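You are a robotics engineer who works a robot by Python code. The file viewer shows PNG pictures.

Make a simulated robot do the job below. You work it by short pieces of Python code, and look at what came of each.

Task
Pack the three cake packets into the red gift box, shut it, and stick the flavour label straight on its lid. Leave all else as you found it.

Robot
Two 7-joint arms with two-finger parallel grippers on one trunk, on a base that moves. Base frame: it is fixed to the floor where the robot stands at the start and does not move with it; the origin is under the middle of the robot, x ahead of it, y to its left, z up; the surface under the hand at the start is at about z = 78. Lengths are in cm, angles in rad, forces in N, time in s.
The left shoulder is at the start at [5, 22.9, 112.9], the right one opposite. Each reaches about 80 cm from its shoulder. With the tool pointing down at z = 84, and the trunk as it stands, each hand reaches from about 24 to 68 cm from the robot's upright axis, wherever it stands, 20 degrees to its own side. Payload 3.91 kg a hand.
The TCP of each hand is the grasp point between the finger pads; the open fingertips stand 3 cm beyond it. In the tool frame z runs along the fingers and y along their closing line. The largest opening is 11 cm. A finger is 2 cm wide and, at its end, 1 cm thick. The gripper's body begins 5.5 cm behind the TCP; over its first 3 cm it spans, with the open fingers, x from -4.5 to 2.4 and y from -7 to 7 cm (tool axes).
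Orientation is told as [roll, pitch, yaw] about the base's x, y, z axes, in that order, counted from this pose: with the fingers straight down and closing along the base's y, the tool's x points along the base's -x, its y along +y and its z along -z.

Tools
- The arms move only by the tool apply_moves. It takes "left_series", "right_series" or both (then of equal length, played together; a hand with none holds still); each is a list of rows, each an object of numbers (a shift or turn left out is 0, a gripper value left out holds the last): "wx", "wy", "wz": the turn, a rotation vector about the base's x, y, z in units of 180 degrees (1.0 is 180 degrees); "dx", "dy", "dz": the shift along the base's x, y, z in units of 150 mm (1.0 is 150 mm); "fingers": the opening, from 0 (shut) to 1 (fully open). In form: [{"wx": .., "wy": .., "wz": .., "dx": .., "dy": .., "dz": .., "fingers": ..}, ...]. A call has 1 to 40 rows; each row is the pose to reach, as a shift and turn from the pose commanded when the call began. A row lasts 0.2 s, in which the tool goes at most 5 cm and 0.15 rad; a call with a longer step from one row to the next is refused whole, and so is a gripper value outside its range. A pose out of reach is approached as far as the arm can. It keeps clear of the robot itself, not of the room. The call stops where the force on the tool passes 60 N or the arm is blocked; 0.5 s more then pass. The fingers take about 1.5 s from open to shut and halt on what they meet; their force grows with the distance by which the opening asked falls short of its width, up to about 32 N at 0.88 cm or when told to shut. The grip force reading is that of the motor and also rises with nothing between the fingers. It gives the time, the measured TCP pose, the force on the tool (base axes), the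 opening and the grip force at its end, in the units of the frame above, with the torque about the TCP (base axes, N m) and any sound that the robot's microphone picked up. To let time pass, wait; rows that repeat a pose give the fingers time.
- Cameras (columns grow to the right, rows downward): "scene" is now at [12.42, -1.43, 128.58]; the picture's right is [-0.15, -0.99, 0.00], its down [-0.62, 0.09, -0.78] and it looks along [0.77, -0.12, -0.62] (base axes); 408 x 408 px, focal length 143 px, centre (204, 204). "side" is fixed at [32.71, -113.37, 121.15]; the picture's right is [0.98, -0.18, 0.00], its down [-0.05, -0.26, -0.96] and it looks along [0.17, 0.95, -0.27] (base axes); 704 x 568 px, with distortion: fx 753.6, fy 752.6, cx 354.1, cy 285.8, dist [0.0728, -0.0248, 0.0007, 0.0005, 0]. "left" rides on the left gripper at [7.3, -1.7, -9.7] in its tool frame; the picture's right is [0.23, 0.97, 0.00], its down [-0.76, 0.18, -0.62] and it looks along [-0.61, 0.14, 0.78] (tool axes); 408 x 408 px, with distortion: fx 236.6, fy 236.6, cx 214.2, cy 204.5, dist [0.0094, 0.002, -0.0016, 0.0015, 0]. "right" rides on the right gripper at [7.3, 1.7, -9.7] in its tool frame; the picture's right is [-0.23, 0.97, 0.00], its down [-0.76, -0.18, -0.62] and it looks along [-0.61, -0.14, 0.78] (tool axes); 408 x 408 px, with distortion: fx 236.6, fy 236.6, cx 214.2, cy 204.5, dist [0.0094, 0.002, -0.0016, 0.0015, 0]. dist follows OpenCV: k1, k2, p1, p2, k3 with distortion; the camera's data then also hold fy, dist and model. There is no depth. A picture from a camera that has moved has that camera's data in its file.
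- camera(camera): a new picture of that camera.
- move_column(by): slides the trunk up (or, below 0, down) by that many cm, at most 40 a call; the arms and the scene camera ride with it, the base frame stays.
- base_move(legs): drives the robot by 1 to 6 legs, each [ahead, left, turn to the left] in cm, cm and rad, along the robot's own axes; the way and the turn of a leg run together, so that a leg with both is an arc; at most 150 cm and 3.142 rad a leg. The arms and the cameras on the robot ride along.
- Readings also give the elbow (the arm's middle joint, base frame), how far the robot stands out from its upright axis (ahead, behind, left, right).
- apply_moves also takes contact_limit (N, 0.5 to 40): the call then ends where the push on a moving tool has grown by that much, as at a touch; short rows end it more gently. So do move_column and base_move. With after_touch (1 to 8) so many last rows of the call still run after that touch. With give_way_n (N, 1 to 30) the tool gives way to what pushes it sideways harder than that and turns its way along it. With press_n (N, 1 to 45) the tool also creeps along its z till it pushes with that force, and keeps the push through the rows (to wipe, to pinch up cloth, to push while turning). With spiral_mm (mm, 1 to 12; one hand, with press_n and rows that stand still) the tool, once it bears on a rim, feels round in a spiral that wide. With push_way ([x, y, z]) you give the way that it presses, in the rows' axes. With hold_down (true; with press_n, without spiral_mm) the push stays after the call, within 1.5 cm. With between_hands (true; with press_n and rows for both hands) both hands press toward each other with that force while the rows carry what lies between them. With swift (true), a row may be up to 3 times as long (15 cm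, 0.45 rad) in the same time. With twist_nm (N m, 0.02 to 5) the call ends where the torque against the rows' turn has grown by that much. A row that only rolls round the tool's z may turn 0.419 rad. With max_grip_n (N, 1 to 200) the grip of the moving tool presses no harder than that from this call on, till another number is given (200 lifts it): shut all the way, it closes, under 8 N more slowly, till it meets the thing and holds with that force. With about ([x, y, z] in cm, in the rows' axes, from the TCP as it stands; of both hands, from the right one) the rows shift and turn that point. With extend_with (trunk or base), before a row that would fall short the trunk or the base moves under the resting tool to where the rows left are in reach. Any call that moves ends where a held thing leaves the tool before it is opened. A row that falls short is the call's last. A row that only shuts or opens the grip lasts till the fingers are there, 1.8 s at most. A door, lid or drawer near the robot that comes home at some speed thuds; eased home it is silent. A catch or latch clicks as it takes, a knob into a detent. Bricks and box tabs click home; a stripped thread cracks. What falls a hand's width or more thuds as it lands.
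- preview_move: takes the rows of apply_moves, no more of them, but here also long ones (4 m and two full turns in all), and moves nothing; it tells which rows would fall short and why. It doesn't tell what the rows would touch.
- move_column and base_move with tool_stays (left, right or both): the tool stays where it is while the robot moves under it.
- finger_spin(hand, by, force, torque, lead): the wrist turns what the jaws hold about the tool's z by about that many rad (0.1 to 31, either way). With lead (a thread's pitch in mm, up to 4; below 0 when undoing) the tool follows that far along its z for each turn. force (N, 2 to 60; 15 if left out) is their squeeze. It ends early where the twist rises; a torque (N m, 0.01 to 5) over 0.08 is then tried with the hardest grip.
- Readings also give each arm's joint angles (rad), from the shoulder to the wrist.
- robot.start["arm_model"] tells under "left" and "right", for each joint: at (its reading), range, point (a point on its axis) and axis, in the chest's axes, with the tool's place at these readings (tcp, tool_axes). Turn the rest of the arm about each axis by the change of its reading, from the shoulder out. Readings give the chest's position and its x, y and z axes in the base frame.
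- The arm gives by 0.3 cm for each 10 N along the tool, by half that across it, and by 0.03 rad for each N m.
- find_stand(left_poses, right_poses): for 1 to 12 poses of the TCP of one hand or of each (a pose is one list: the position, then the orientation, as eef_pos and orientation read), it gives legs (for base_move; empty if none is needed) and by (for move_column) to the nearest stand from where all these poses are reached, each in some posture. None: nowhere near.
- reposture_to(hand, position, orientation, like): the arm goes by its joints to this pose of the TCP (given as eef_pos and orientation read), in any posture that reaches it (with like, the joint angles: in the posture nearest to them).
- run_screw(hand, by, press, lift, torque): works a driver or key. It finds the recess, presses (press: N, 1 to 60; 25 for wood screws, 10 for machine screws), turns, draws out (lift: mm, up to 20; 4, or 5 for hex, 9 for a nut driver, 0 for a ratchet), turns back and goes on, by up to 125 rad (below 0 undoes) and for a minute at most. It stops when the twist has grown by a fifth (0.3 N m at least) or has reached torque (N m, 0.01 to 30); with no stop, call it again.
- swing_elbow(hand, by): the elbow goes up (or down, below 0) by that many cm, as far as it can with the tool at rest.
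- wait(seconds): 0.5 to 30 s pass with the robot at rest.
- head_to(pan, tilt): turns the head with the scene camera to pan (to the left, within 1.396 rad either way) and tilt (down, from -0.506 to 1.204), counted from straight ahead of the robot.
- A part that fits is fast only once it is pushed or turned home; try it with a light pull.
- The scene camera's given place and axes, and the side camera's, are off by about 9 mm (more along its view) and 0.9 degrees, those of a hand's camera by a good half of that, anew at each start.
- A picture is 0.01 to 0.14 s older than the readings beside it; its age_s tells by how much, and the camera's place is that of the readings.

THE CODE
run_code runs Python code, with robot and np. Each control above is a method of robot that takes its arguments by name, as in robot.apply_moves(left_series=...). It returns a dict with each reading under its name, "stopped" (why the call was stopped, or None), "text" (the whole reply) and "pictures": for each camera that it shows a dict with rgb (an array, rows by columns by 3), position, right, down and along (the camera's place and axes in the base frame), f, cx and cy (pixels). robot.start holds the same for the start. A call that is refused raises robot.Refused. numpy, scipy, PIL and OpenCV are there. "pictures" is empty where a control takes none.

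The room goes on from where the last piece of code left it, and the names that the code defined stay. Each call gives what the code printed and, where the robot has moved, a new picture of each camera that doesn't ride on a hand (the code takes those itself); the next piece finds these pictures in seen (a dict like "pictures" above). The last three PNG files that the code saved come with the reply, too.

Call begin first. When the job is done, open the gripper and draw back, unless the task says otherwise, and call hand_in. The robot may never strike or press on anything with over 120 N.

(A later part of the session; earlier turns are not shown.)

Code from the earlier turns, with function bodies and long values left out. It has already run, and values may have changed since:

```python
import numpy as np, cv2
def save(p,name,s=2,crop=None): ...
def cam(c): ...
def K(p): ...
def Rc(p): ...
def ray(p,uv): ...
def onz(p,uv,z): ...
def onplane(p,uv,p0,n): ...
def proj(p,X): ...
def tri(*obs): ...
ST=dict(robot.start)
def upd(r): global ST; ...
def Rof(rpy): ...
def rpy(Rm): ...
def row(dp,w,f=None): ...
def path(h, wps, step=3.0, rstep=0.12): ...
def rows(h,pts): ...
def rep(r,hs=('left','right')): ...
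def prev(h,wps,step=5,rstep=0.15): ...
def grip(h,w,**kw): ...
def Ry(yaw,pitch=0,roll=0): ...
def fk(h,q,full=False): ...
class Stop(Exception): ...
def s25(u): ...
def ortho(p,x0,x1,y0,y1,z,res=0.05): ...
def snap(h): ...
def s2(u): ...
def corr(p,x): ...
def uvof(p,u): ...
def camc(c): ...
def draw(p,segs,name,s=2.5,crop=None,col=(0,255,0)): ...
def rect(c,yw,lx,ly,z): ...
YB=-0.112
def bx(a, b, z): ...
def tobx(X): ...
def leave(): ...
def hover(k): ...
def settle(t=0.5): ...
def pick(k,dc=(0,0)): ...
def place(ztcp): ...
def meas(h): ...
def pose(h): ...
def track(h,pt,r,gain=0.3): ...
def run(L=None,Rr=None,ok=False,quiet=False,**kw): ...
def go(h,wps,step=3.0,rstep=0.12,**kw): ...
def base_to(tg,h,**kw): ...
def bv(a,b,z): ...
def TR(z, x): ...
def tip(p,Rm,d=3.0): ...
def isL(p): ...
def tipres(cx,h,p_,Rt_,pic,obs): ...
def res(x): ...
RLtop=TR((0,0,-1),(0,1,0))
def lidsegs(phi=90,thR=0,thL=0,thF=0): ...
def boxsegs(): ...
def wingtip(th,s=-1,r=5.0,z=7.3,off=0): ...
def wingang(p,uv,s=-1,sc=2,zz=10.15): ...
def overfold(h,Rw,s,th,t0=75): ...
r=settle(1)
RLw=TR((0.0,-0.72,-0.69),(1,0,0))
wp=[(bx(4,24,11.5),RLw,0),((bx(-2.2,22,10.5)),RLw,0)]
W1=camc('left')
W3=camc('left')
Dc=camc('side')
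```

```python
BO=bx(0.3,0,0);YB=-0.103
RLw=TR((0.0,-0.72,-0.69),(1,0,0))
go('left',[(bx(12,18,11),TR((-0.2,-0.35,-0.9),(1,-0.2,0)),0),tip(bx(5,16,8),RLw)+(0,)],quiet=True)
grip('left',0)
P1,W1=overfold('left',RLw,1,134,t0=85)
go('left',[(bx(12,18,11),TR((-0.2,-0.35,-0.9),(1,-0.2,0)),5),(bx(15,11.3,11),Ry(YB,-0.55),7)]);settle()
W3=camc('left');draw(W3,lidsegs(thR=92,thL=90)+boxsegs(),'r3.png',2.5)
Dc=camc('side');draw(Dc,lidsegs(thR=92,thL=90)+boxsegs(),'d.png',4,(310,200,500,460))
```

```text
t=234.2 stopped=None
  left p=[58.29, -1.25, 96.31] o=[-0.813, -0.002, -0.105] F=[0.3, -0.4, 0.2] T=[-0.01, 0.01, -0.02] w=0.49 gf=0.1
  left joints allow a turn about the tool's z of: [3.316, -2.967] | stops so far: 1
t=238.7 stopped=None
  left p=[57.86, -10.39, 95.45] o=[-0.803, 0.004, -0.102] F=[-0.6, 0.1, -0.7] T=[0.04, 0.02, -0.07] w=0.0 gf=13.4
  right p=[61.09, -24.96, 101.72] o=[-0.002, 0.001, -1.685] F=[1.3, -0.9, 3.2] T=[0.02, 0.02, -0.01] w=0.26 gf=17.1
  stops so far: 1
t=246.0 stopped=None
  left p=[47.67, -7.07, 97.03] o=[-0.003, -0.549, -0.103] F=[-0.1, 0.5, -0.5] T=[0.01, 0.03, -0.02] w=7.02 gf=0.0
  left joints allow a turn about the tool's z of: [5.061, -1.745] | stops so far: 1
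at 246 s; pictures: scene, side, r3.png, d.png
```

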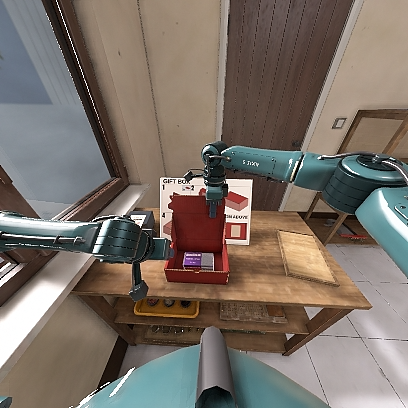

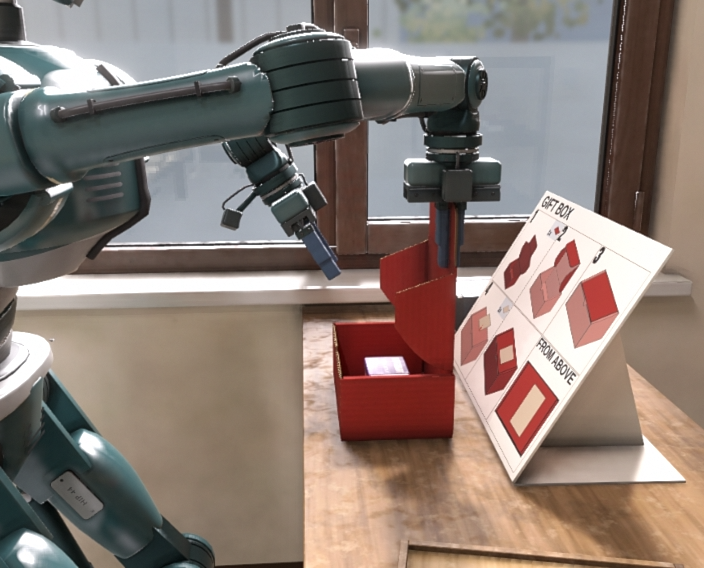

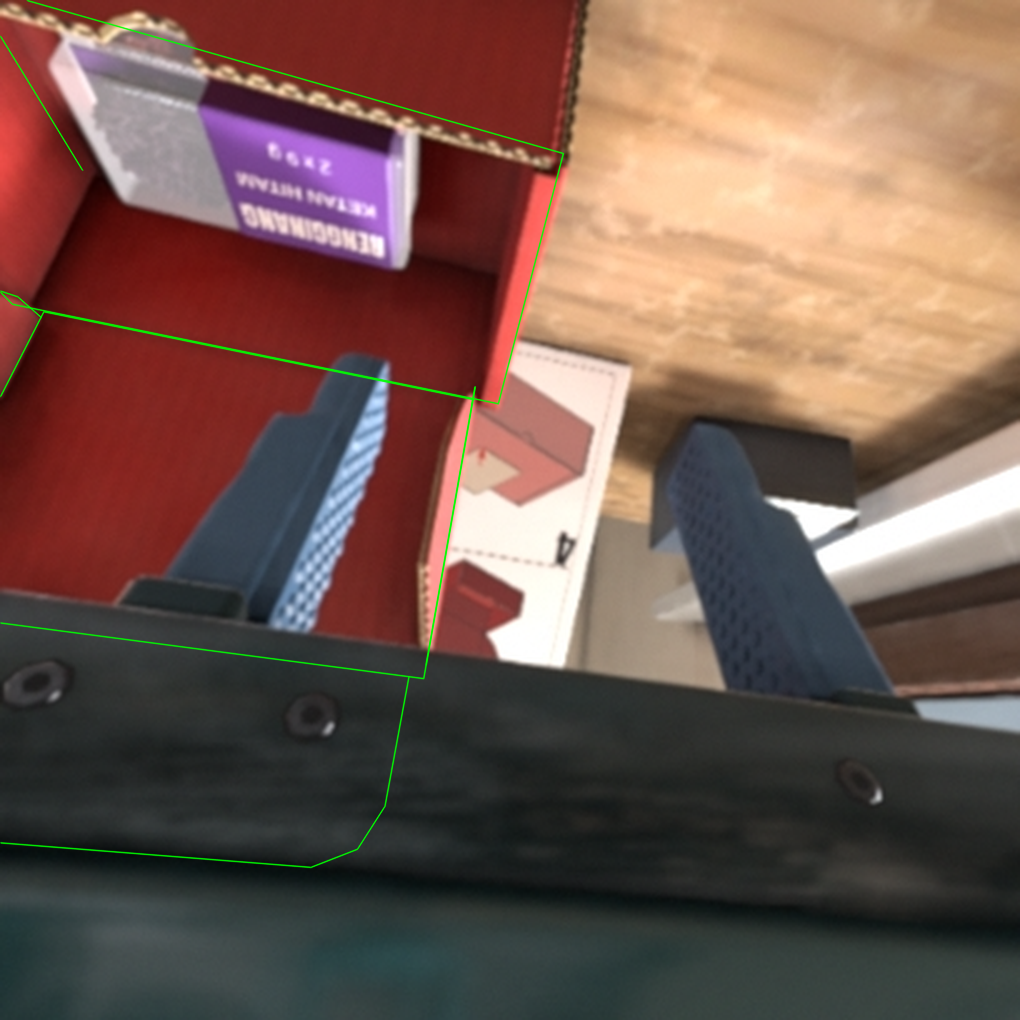

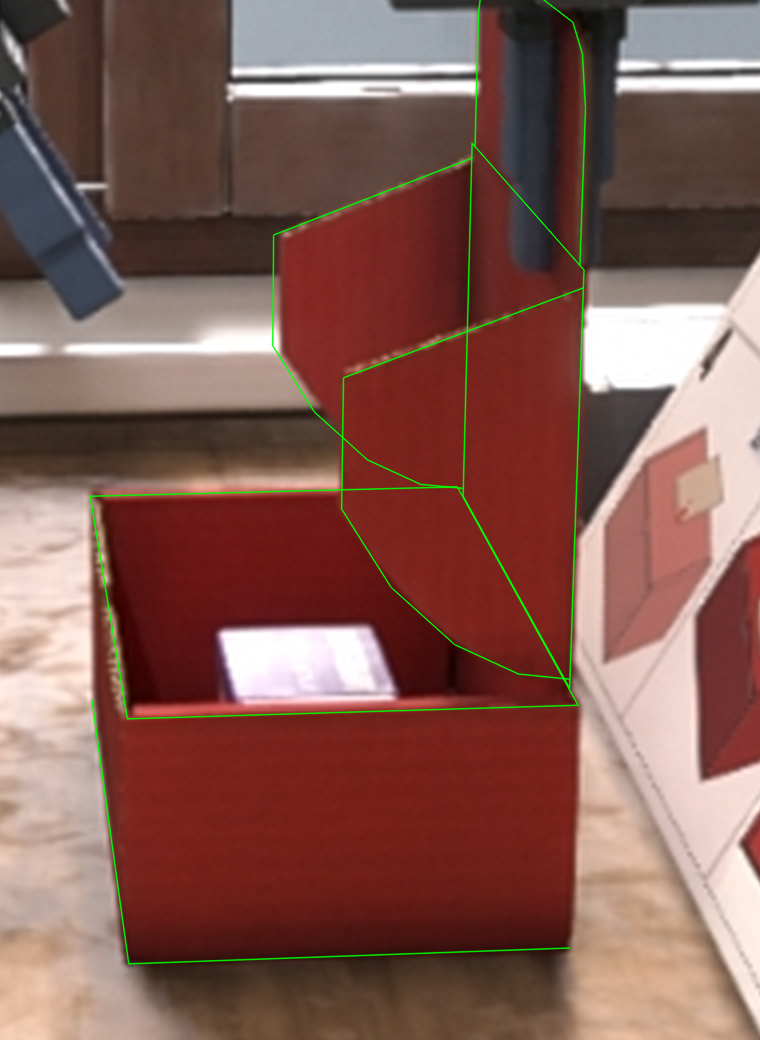

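```python
BO=bx(-0.08,0,0);YB=-0.110
t=np.radians(25);RLb=TR((0,-np.cos(t),-np.sin(t)),(1,0,0))
def handpts(p,Rm,h):
    s=-1 if h=='left' else 1
    P_={'tip':(0,0,3),'cam':(7.3,1.7*s,-9.7),'rail++':(2.4,5.5,-5.5),'rail+-':(2.4,-5.5,-5.5),'rail-+':(-2.4,5.5,-5.5),'rail--':(-2.4,-5.5,-5.5),'box':(-4.5,0,-5.5),'wrist':(0,0,-19)}
    return {k:tobx(p+Rm@np.array(v)).round(1) for k,v in P_.items()}
print(handpts(*tip(bx(-1.25,5.5,-3),RLb),'left'))
wp=[(bx(12,18,11),TR((-0.2,-0.35,-0.9),(1,-0.2,0)),0),tip(bx(3,18,6),RLb)+(0,),tip(bx(-1.9,14,1.5),RLb)]
prev('left',wp+[tip(bx(-1.9,5.5,-3),RLb)])
go('left',wp);settle();print(ST['left_elbow'],ST['left_joint angles'])
draw(camc('left'),lidsegs(thR=92,thL=94)+boxsegs(),'l.png',2)
```

```text
{'tip': array([-1.3,  5.5, -3. ]), 'cam': array([ 6.1, 16.3,  3.9]), 'rail++': array([ 1.2, 15.5, -4.4]), 'rail+-': array([ 1.2, 10.9,  5.6]), 'rail-+': array([-3.6, 15.5, -4.4]), 'rail--': array([-3.6, 10.9,  5.6]), 'box': array([-5.7, 13.2,  0.6]), 'wrist': array([-1.2, 25.4,  6.3])}
every row is in reach
t=250.0 stopped=None
  left p=[65.27, -3.21, 88.76] o=[-1.132, 0.002, -0.113] F=[0.7, -0.7, 0.2] T=[0.01, -0.02, -0.04] w=0.0 gf=0.1
  left joints allow a turn about the tool's z of: [2.967, -3.142] | stops so far: 1
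[39.31, 21.67, 104.11] [1.066, 0.761, -1.26, 1.014, 2.468, -1.274, -0.119]
at 250 s; pictures: scene, side, l.png
```

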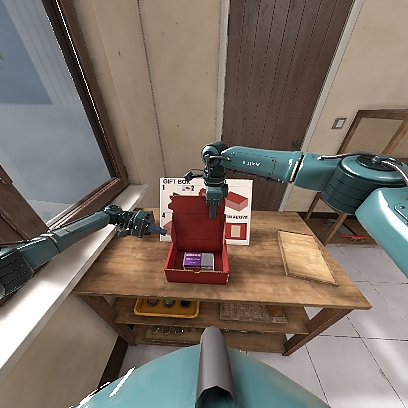

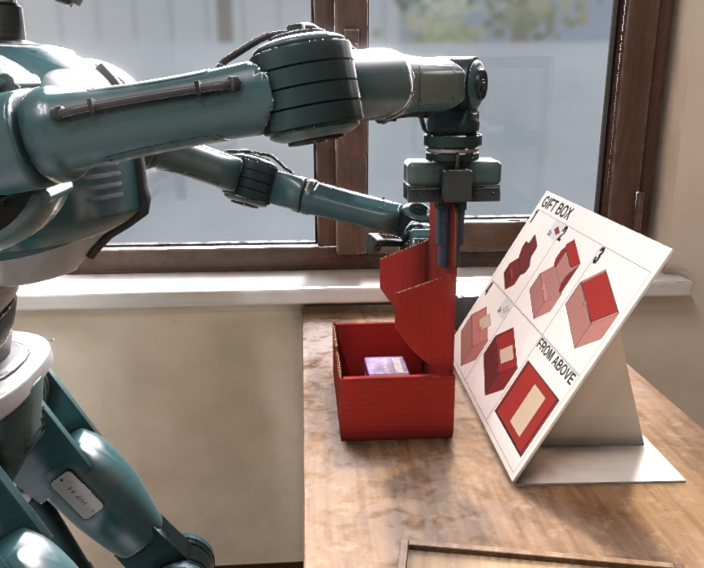

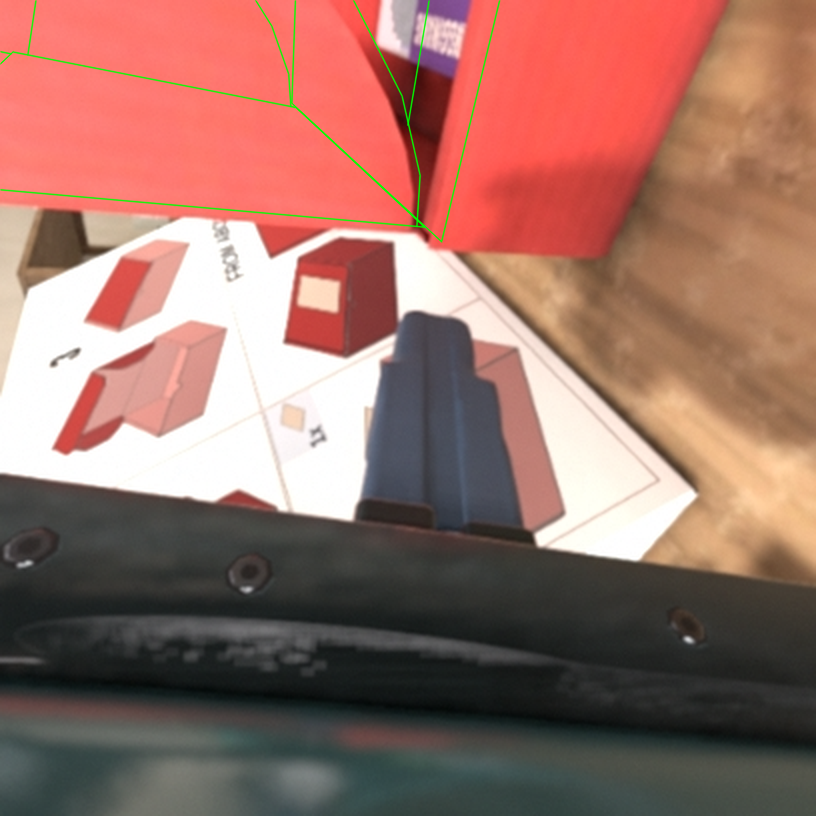

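```python
go('left',[tip(bx(-1.9,5.7,-2.8),RLb)],step=0.5,contact_limit=4)
settle()
r=go('left',[tip(bx(-1.15,5.7,-2.8),RLb)],step=0.1,contact_limit=2.5,ok=True)
r=settle(1);rep(r);print(tobx(meas('left')[0]+3*RLb[:,2]),tobx(meas('right')[0]))
draw(camc('left'),lidsegs(thR=92,thL=94)+boxsegs(),'l.png',2)
def flappose(phi,th,dtcp,b,h0=(-0.1,0.05)):
    ph=np.radians(phi);ps=np.radians(phi-th)
    cr=np.array([h0[0]+13.35*np.cos(ph),h0[1]+13.35*np.sin(ph)]);d=np.array([np.cos(ps),np.sin(ps)])
    q=cr+d*dtcp
    return bx(q[0],b,q[1]),TR((-d[0],0,-d[1]),(0,1,0))
prev('right',[flappose(90,th,4.7,-3) for th in range(0,101,10)])
```

```text
t=254.7 stopped=None
  left p=[64.4, -11.82, 84.5] o=[-1.132, 0.002, -0.114] F=[-0.4, -0.5, 0.4] T=[0.02, 0.0, 0.0] w=0.0 gf=17.2
  left joints allow a turn about the tool's z of: [2.967, -3.316] | stops so far: 1
t=257.4 stopped=None
  left p=[63.49, -11.66, 84.64] o=[-1.132, 0.002, -0.114] F=[2.4, 0.8, 0.2] T=[0.03, 0.03, -0.02] w=0.0 gf=17.6
  left joints allow a turn about the tool's z of: [2.967, -3.316] | stops so far: 1
t=258.4 stopped=None
  left p=[63.49, -11.66, 84.64] o=[-1.132, 0.002, -0.114] F=[2.1, -0.1, -1.0] T=[-0.02, 0.02, 0.0] w=0.0 gf=17.4
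  right p=[61.04, -24.93, 101.72] o=[-0.001, 0.003, -1.677] F=[0.4, 0.5, 3.2] T=[0.03, 0.03, 0.14] w=0.26 gf=16.3
  stops so far: 1
[-1.147  5.645 -2.728] [-0.168 -5.095 15.62 ]
every row is in reach
at 258 s; pictures: scene, side, l.png
```

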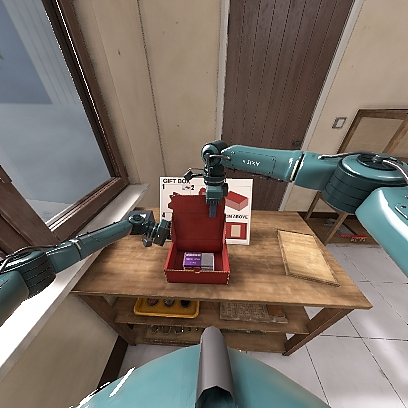

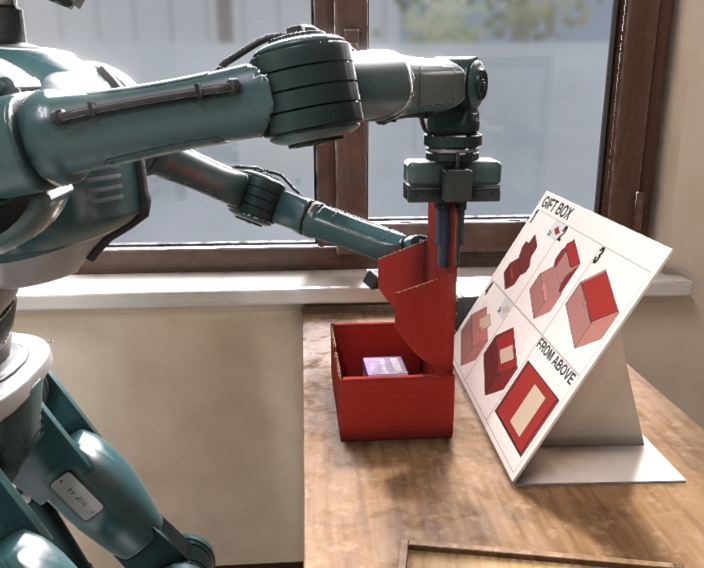

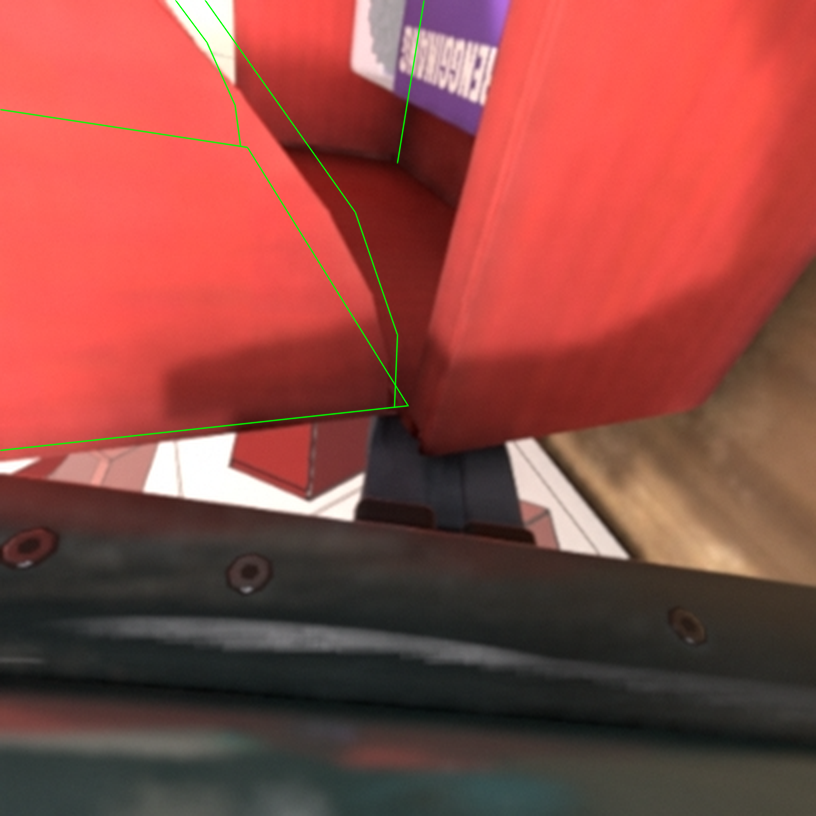

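```python
go('left',[tip(bx(-1.35,5.7,-2.8),RLb)],quiet=True)
grip('right',2.0)
H0_=(-0.15,0.05)
go('right',[flappose(90,0,4.7,-3,H0_)],step=1,quiet=True);settle()
grip('right',0,max_grip_n=15);r=settle(1);rep(r)
go('right',[flappose(90,th,4.7,-3,H0_) for th in range(0,51,5)],rstep=0.09)
r=settle(1);rep(r);print(ST['right_elbow'],ST['right_joint angles'])
Dc=camc('side');draw(Dc,lidsegs(thR=92,thL=94,thF=50)+boxsegs(),'d.png',3,(270,130,520,460))
```

```text
t=260.1 stopped=None
  right p=[61.1, -24.94, 101.7] o=[-0.001, 0.004, -1.683] F=[-0.9, -0.8, 3.5] T=[0.01, 0.02, 0.0] w=1.96 gf=0.1
  right joints allow a turn about the tool's z of: [3.665, -2.443] | stops so far: 1
t=263.0 stopped=None
  right p=[61.34, -22.95, 104.0] o=[-0.003, 0.004, -1.683] F=[0.1, -0.3, -0.1] T=[0.01, -0.01, 0.0] w=0.29 gf=13.0
  right joints allow a turn about the tool's z of: [3.665, -2.443] | stops so far: 1
t=264.0 stopped=None
  left p=[63.72, -11.55, 84.46] o=[-1.136, 0.002, -0.105] F=[-0.6, 1.1, -0.3] T=[0.01, 0.0, -0.01] w=0.0 gf=17.8
  right p=[61.34, -22.95, 104.0] o=[-0.003, 0.004, -1.681] F=[-0.1, -0.1, -0.2] T=[0.01, 0.0, 0.07] w=0.29 gf=13.0
  stops so far: 1
t=266.8 stopped=None
  right p=[57.7, -22.26, 102.53] o=[0.873, 0.008, -1.674] F=[-1.6, -1.3, 2.1] T=[-0.01, 0.19, 0.24] w=0.29 gf=12.4
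  right joints allow a turn about the tool's z of: [3.316, -3.665] | stops so far: 1
t=267.8 stopped=None
  left p=[63.74, -11.54, 84.47] o=[-1.136, 0.002, -0.105] F=[2.9, 0.9, -0.1] T=[-0.03, 0.02, -0.02] w=0.0 gf=16.9
  right p=[57.71, -22.25, 102.53] o=[0.87, 0.007, -1.675] F=[-2.0, -2.5, 2.6] T=[0.04, 0.18, 0.2] w=0.29 gf=13.1
  stops so far: 1
[39.4, -48.99, 125.08] [1.932, 0.202, -1.922, 1.92, -2.211, 1.356, 0.307]
at 268 s; pictures: scene, side, d.png
```

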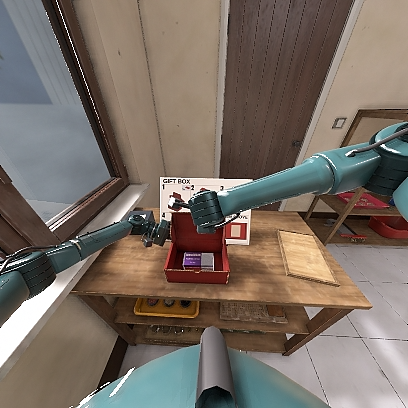

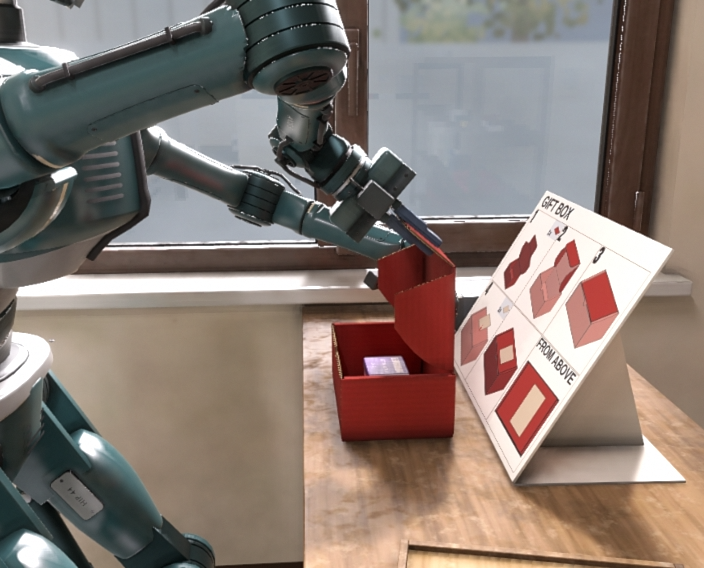

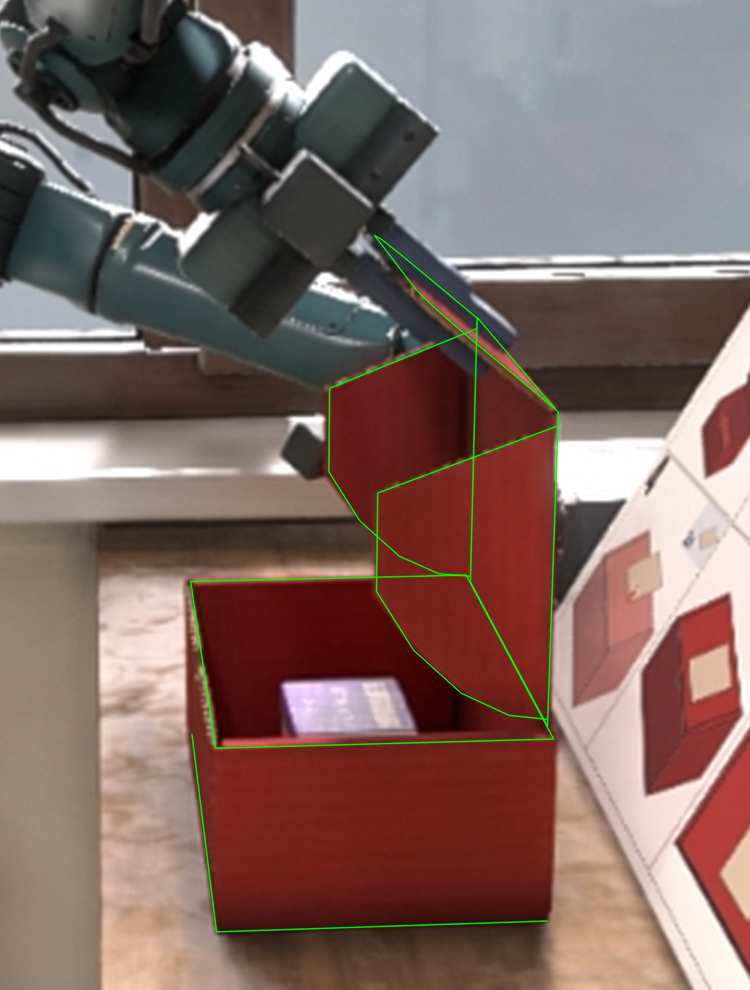

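```python
prev('right',[flappose(90,th,4.7,-3,H0_) for th in range(55,101,5)])
go('right',[flappose(90,th,4.7,-3,H0_) for th in range(55,81,5)],rstep=0.09)
print(ST['right_elbow'],ST['right_joint angles'])
assert np.linalg.norm(ST['right_ft_force'])<12
go('right',[flappose(90,th,4.7,-3,H0_) for th in range(85,101,5)],rstep=0.09)
r=settle(1);rep(r);print(ST['right_elbow'],ST['right_joint angles'])
Dc=camc('side');draw(Dc,lidsegs(thR=92,thL=94,thF=100)+boxsegs(),'d.png',3,(270,130,520,460))
```

```text
every row is in reach
t=269.3 stopped=None
  right p=[56.69, -22.26, 100.49] o=[1.403, 0.003, -1.672] F=[-1.5, 0.6, 4.2] T=[0.03, -0.01, 0.31] w=0.29 gf=13.4
  right joints allow a turn about the tool's z of: [2.269, -1.571] | stops so far: 1
[41.03, -43.39, 122.73] [1.859, 0.009, -2.215, 2.007, -2.789, 1.698, 0.744]
t=270.5 stopped=None
  right p=[56.53, -22.35, 98.87] o=[1.754, 0.004, -1.672] F=[-0.8, -0.4, 6.2] T=[-0.13, -0.14, -0.02] w=0.29 gf=12.9
  right joints allow a turn about the tool's z of: [1.92, -4.014] | stops so far: 1
t=271.5 stopped=None
  left p=[63.71, -11.55, 84.48] o=[-1.136, 0.002, -0.105] F=[1.4, 0.3, -1.1] T=[-0.02, 0.03, -0.02] w=0.0 gf=17.2
  right p=[56.6, -22.28, 98.88] o=[1.756, 0.002, -1.672] F=[-1.5, -2.2, 6.1] T=[-0.1, -0.13, 0.26] w=0.29 gf=12.9
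  stops so far: 1
[40.49, -35.66, 121.12] [1.836, -0.258, -2.517, 1.864, -2.873, 1.934, 1.047]
at 271 s; pictures: scene, side, d.png
```

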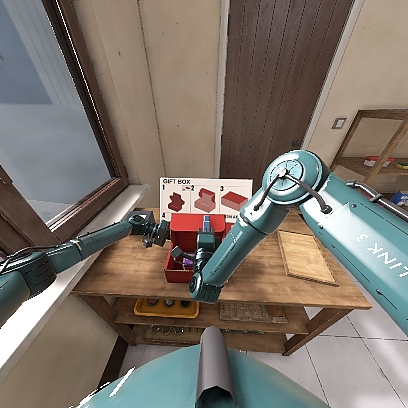

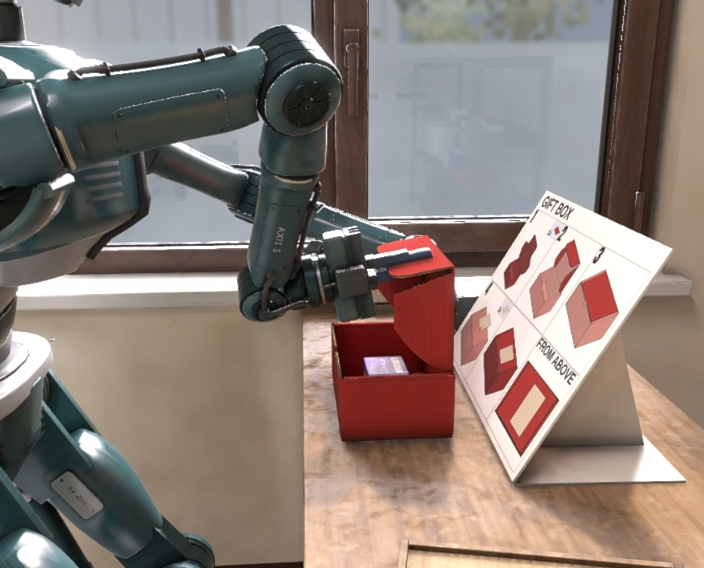

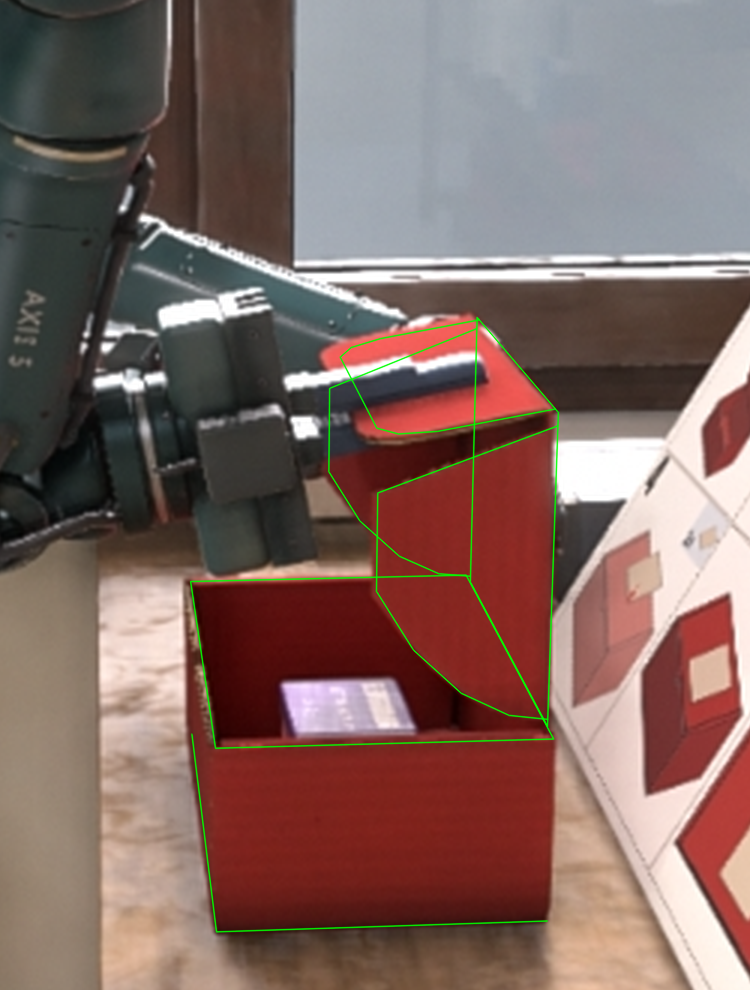

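```python
go('right',[flappose(90,th,4.7,-3,H0_) for th in range(95,69,-5)],rstep=0.09)
r=settle(1);rep(r,('right',))
grip('right',2.5)
go('right',[flappose(90,70,12.5,-3,H0_)],step=1.5)
print(ST['right_elbow'],ST['right_joint angles'])
RP=Ry(YB,-0.5)
wp=[(bx(12,-3,22),TR((-0.6,0,-0.8),(0.3,0.7,0))),(bx(11,0,21),RP,0)]
prev('right',wp)
Dc=camc('side');draw(Dc,lidsegs(thR=92,thL=94,thF=71)+boxsegs(),'d.png',3,(270,130,520,460))
```

```text
t=273.0 stopped=None
  right p=[56.9, -22.45, 101.19] o=[1.222, 0.003, -1.68] F=[0.4, 1.3, 3.5] T=[-0.14, -0.1, 0.03] w=0.29 gf=12.9
  right joints allow a turn about the tool's z of: [2.618, -1.396] | stops so far: 1
t=274.0 stopped=None
  right p=[56.9, -22.44, 101.19] o=[1.225, 0.003, -1.68] F=[0.2, 1.7, 2.4] T=[-0.07, -0.07, 0.09] w=0.29 gf=12.9
  stops so far: 1
t=274.7 stopped=None
  right p=[56.91, -22.5, 101.12] o=[1.224, 0.003, -1.68] F=[-0.4, -1.0, 0.1] T=[-0.01, 0.0, 0.0] w=2.46 gf=0.2
  right joints allow a turn about the tool's z of: [2.618, -1.396] | stops so far: 1
t=276.3 stopped=None
  right p=[49.54, -21.77, 103.98] o=[1.227, 0.003, -1.682] F=[0.9, -0.4, 0.8] T=[-0.02, 0.02, 0.06] w=2.46 gf=0.1
  right joints allow a turn about the tool's z of: [2.618, -1.92] | stops so far: 1
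[38.19, -41.79, 129.98] [2.114, -0.031, -2.089, 2.234, -2.384, 1.67, 0.843]
every row is in reach
at 276 s; pictures: scene, side, d.png
```

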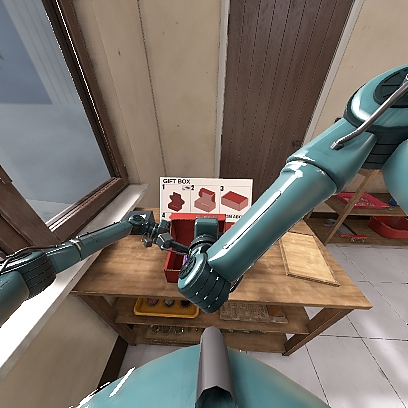

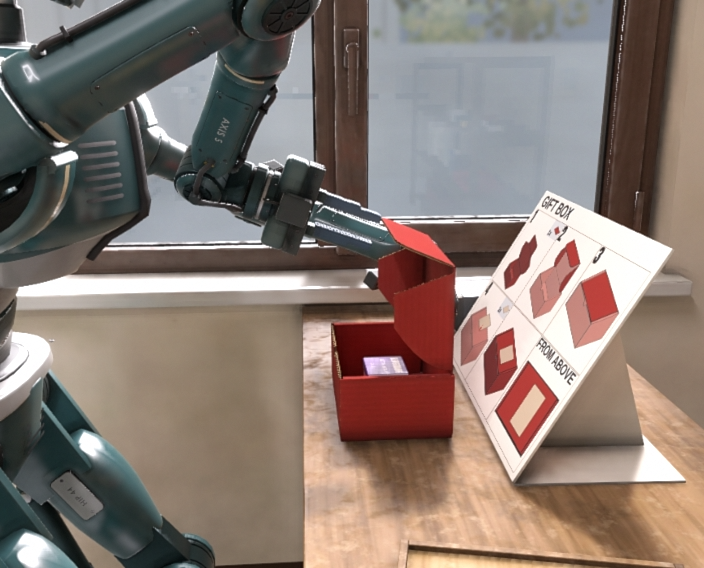

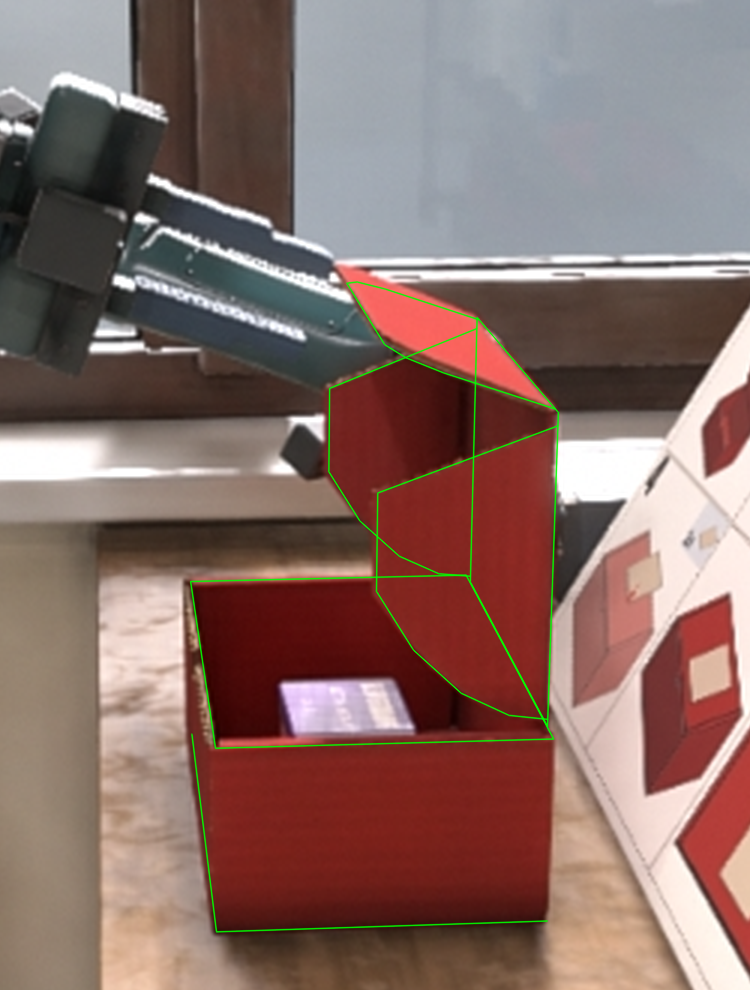

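```python
go('right',wp);grip('right',0)
print(ST['right_elbow'],ST['right_joint angles'])
PB=4.0
def pushtip(phi,th,d0=3.2,off=0.0,b=None,H=(0.05,0.05),L=13.3):
    ph=np.radians(phi);ps=np.radians(phi-th)
    cr=np.array(H)+L*np.array([np.cos(ph),np.sin(ph)]);d=np.array([np.cos(ps),np.sin(ps)]);n=np.array([-d[1],d[0]])
    xt=np.array([np.cos(0.5),-np.sin(0.5)])
    q=cr+n*(0.22+off)+(d*(d0+2)-xt if ps>-0.5 else d*d0+xt)
    return tip(bx(q[0],PB if b is None else b,q[1]),RP)
knots=np.array([(90,69),(86,78),(80,90),(70,102),(58,108),(45,111),(38,112),(33,112),(25,110),(21,107)],float)
def thof(phi): return np.interp(-phi,-knots[:,0],knots[:,1])
prev('right',[pushtip(90,69,off=2)]+[pushtip(*k) for k in knots])
go('right',[pushtip(90,69,off=2.5),pushtip(90,69,off=0.6)],step=1.5);settle()
print(ST['right_elbow'],ST['right_joint angles'])
def lidsegs(phi=90,thR=92,thL=94,thF=0,_f=lidsegs):
    sg=_f(phi,thR,thL,thF)[:3]
    ph=np.radians(phi);e=np.array([np.cos(ph),0,np.sin(ph)]);n=np.array([np.sin(ph),0,-np.cos(ph)]);bb=np.array([0,1.,0]);o=np.array([0.0,0,0.05])
    t=np.radians(thF);d=e*np.cos(t)+n*np.sin(t)
    sg.append([bx(*(o+e*13.35+bb*b+d*r)) for b,r in[(9,0),(9,5.2),(8.3,6.8),(6.8,7.5),(-6.8,7.5),(-8.3,6.8),(-9,5.2),(-9,0)]])
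    return sg
def look(phi,th):
    a=draw(camc('side'),lidsegs(phi,thF=th)+boxsegs(),'d.png',4,(290,180,490,450))
    draw(camc('right'),lidsegs(phi,thF=th)+boxsegs(),'r.png',2)
look(90,69)
```

```text
t=280.3 stopped=None
  right p=[50.55, -18.72, 106.91] o=[-0.004, -0.499, -0.106] F=[-0.8, -0.1, -0.1] T=[0.03, -0.05, 0.0] w=0.01 gf=25.3
  right joints allow a turn about the tool's z of: [4.363, -1.571] | stops so far: 1
t=280.6 stopped=None
  right p=[50.56, -18.72, 106.91] o=[-0.005, -0.501, -0.109] F=[-0.8, 0.7, 0.4] T=[-0.02, 0.01, 0.01] w=0.01 gf=25.0
  right joints allow a turn about the tool's z of: [4.363, -1.571] | stops so far: 1
[36.71, -46.11, 131.69] [2.161, 0.122, -1.836, 1.857, -1.555, 1.306, -1.422]
every row is in reach
t=282.7 stopped=None
  right p=[56.81, -15.33, 105.07] o=[-0.003, -0.501, -0.109] F=[0.0, 0.3, 0.2] T=[0.01, 0.0, -0.01] w=0.01 gf=24.9
  right joints allow a turn about the tool's z of: [4.538, -1.396] | stops so far: 1
[38.52, -41.84, 129.05] [2.063, -0.021, -1.883, 1.552, -1.573, 1.262, -1.569]
at 283 s; pictures: scene, side, d.png, r.png
```

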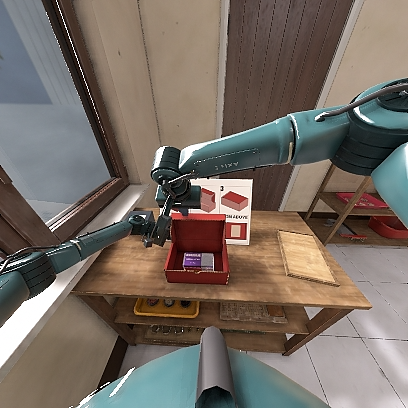

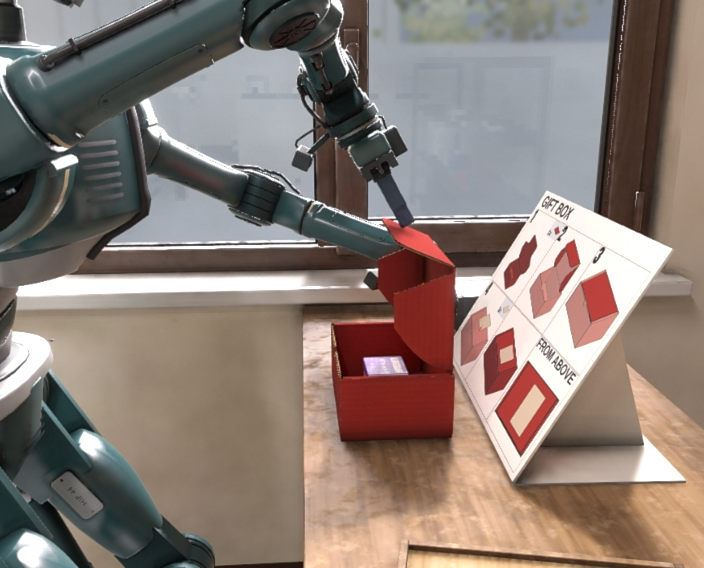

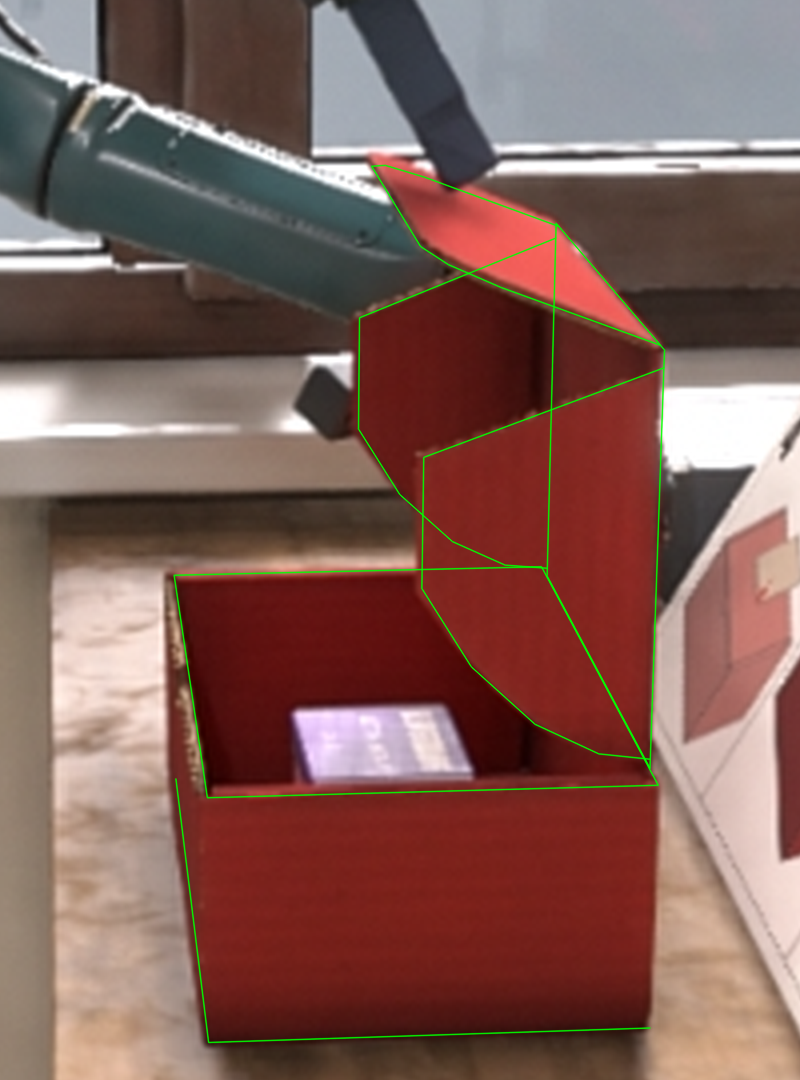

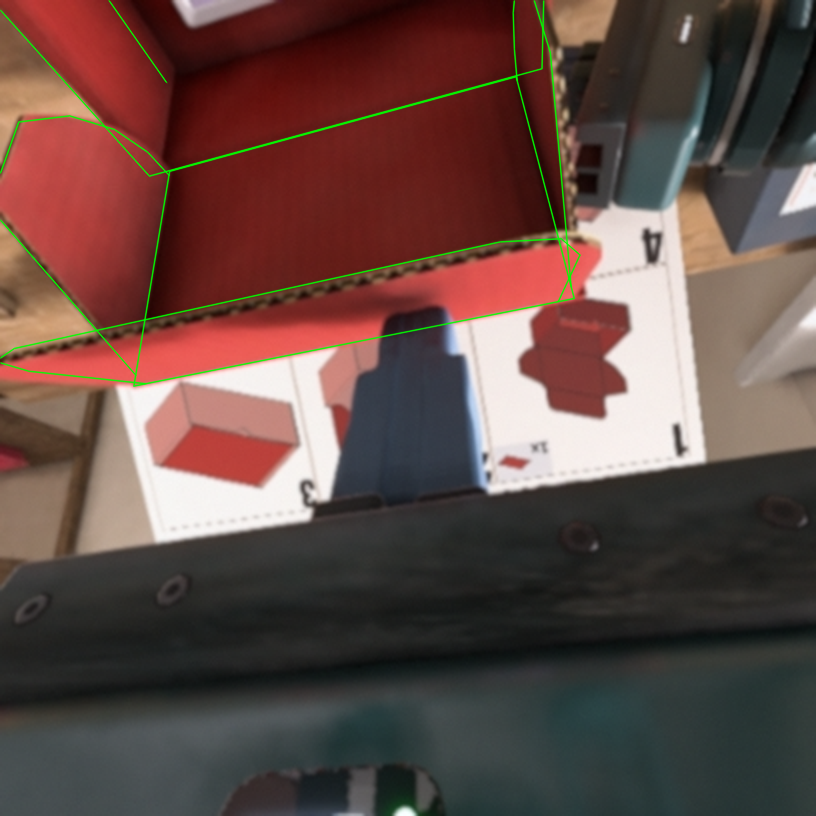

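```python
go('right',[pushtip(p,thof(p)) for p in [90,89,88,87,86,84,82,80,78,76,74,72,70,68,65]],step=0.6)
r=settle(1);rep(r)
look(65,thof(65))
```

```text
t=287.6 stopped=None
  right p=[51.11, -14.72, 98.78] o=[-0.003, -0.503, -0.109] F=[-1.6, -0.4, 5.5] T=[0.0, -0.11, -0.02] w=0.01 gf=25.3
  right joints allow a turn about the tool's z of: [4.363, -1.571] | stops so far: 1
t=288.6 stopped=None
  left p=[63.69, -11.55, 84.49] o=[-1.136, 0.001, -0.105] F=[-0.5, -0.8, 0.8] T=[-0.02, -0.01, -0.01] w=0.0 gf=17.7
  right p=[51.1, -14.72, 98.75] o=[-0.003, -0.501, -0.109] F=[-2.0, -0.8, 3.9] T=[-0.04, -0.11, 0.02] w=0.01 gf=25.1
  stops so far: 1
at 289 s; pictures: scene, side, d.png, r.png
```

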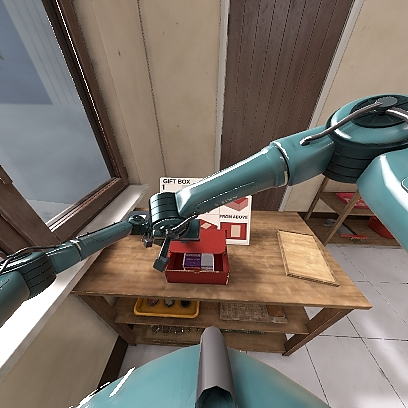

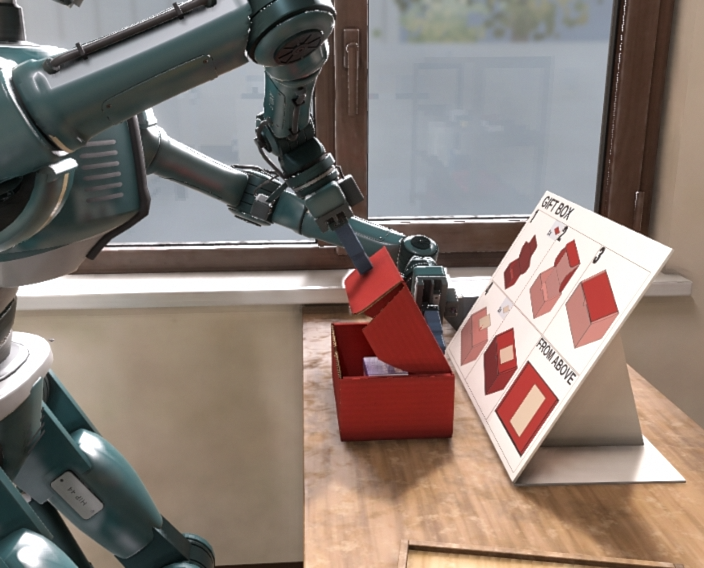

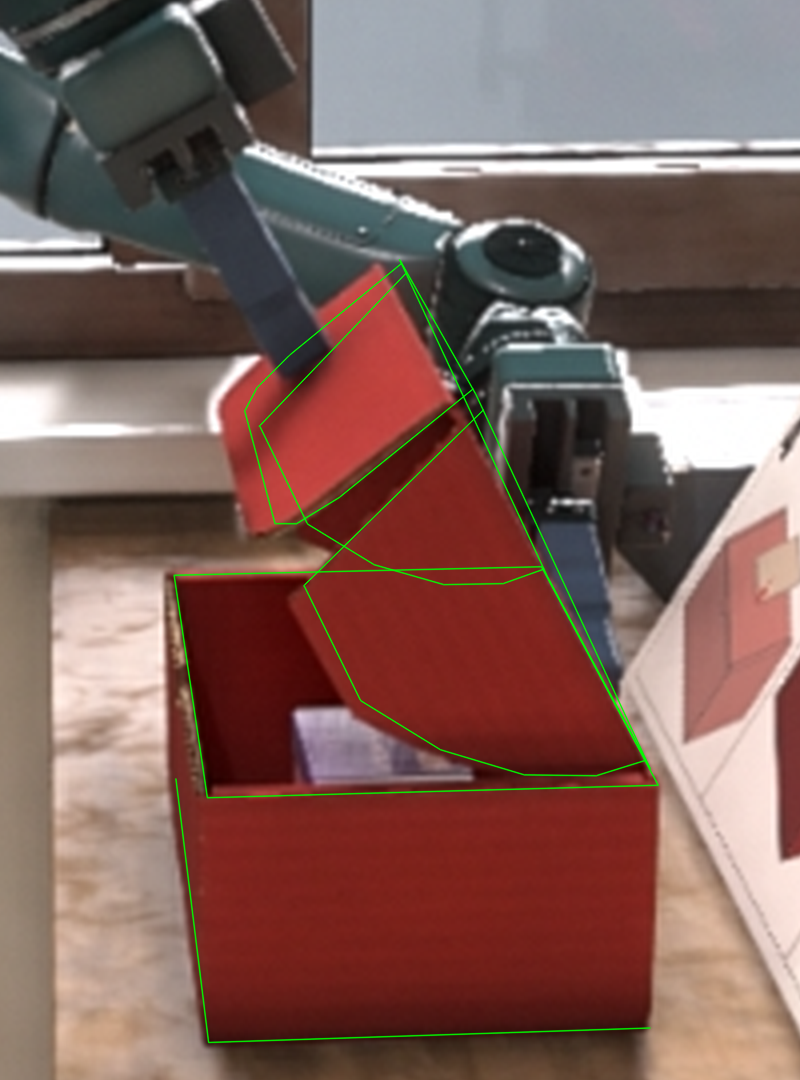

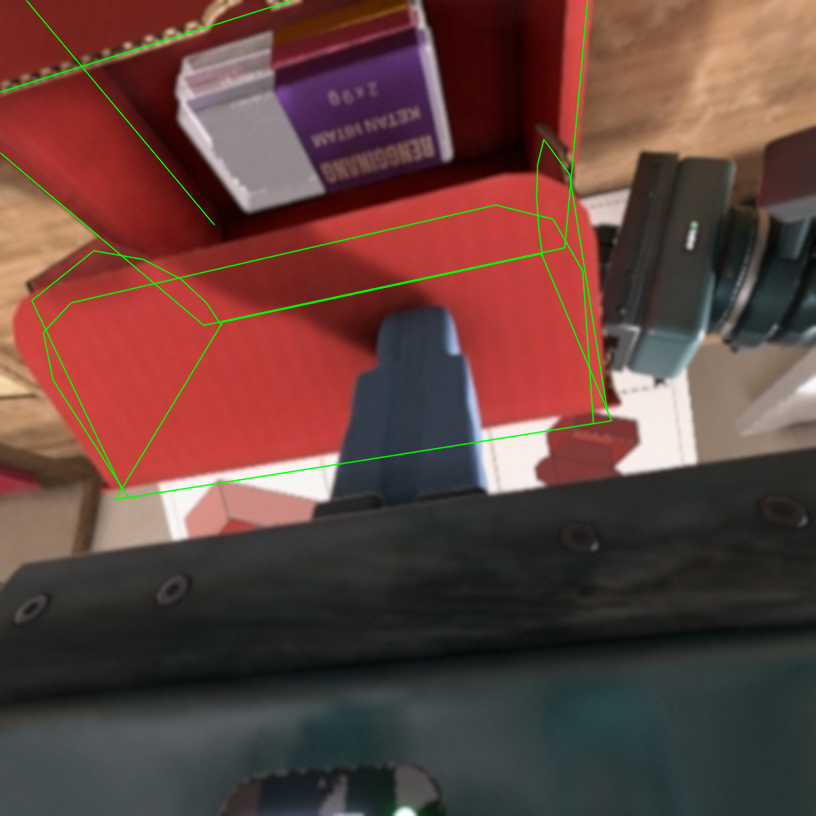

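```python
def onb(p,uv,b,s=4,o=(290,180)):
    return tobx(onplane(p,(o[0]+(uv[0]+0.5)/s-0.5,o[1]+(uv[1]+0.5)/s-0.5),bx(0,b,0),bv(0,1,0)))
Dc=camc('side')
def state(Dc,cr,tp,btp=-7.3,**k):
    c=onb(Dc,cr,-9.1,**k)[[0,2]];t=onb(Dc,tp,btp,**k)[[0,2]]
    ph=np.degrees(np.arctan2(c[1]-0.05,c[0]-0.05));ps=np.degrees(np.arctan2(*(t-c)[::-1]))
    print('crease',c,'L',np.linalg.norm(c-0.05),'tip',t,'f',np.linalg.norm(t-c),'R',np.linalg.norm(t-0.05),'phi',ph,'th',ph-ps)
    p,Rm=meas('right');e=tobx(p+Rm@np.array([-1,0,3]))[[0,2]];d=(t-c)/np.linalg.norm(t-c)
    print('back edge',e,'d',(e-c)@d,'off',(e-c)@np.array([-d[1],d[0]]))
state(Dc,(452,400),(249,531))
print(onb(Dc,(378,266),9.1),onb(Dc,(219,405),7.3),onb(Dc,(166,573),10.87),onb(Dc,(203,794),-10.87),onb(Dc,(657,782),-10.87))
save(Dc,'d.png',6,(320,235,470,400))
```

```text
crease [ 6.269 11.838] L 13.328197588421988 tip [12.258  7.301] f 7.51354456839191 R 14.198481752276729 phi 62.18625980915606 th 99.33787729934811
back edge [ 8.514 10.499] d 2.598656392919969 off 0.2885984164477684
[ 6.464  9.1   12.03 ] [12.296  7.3    7.468] [14.087 10.87   0.08 ] [ 13.916 -10.87    0.109] [  0.025 -10.87    0.093]
at 289 s; pictures: d.png
```

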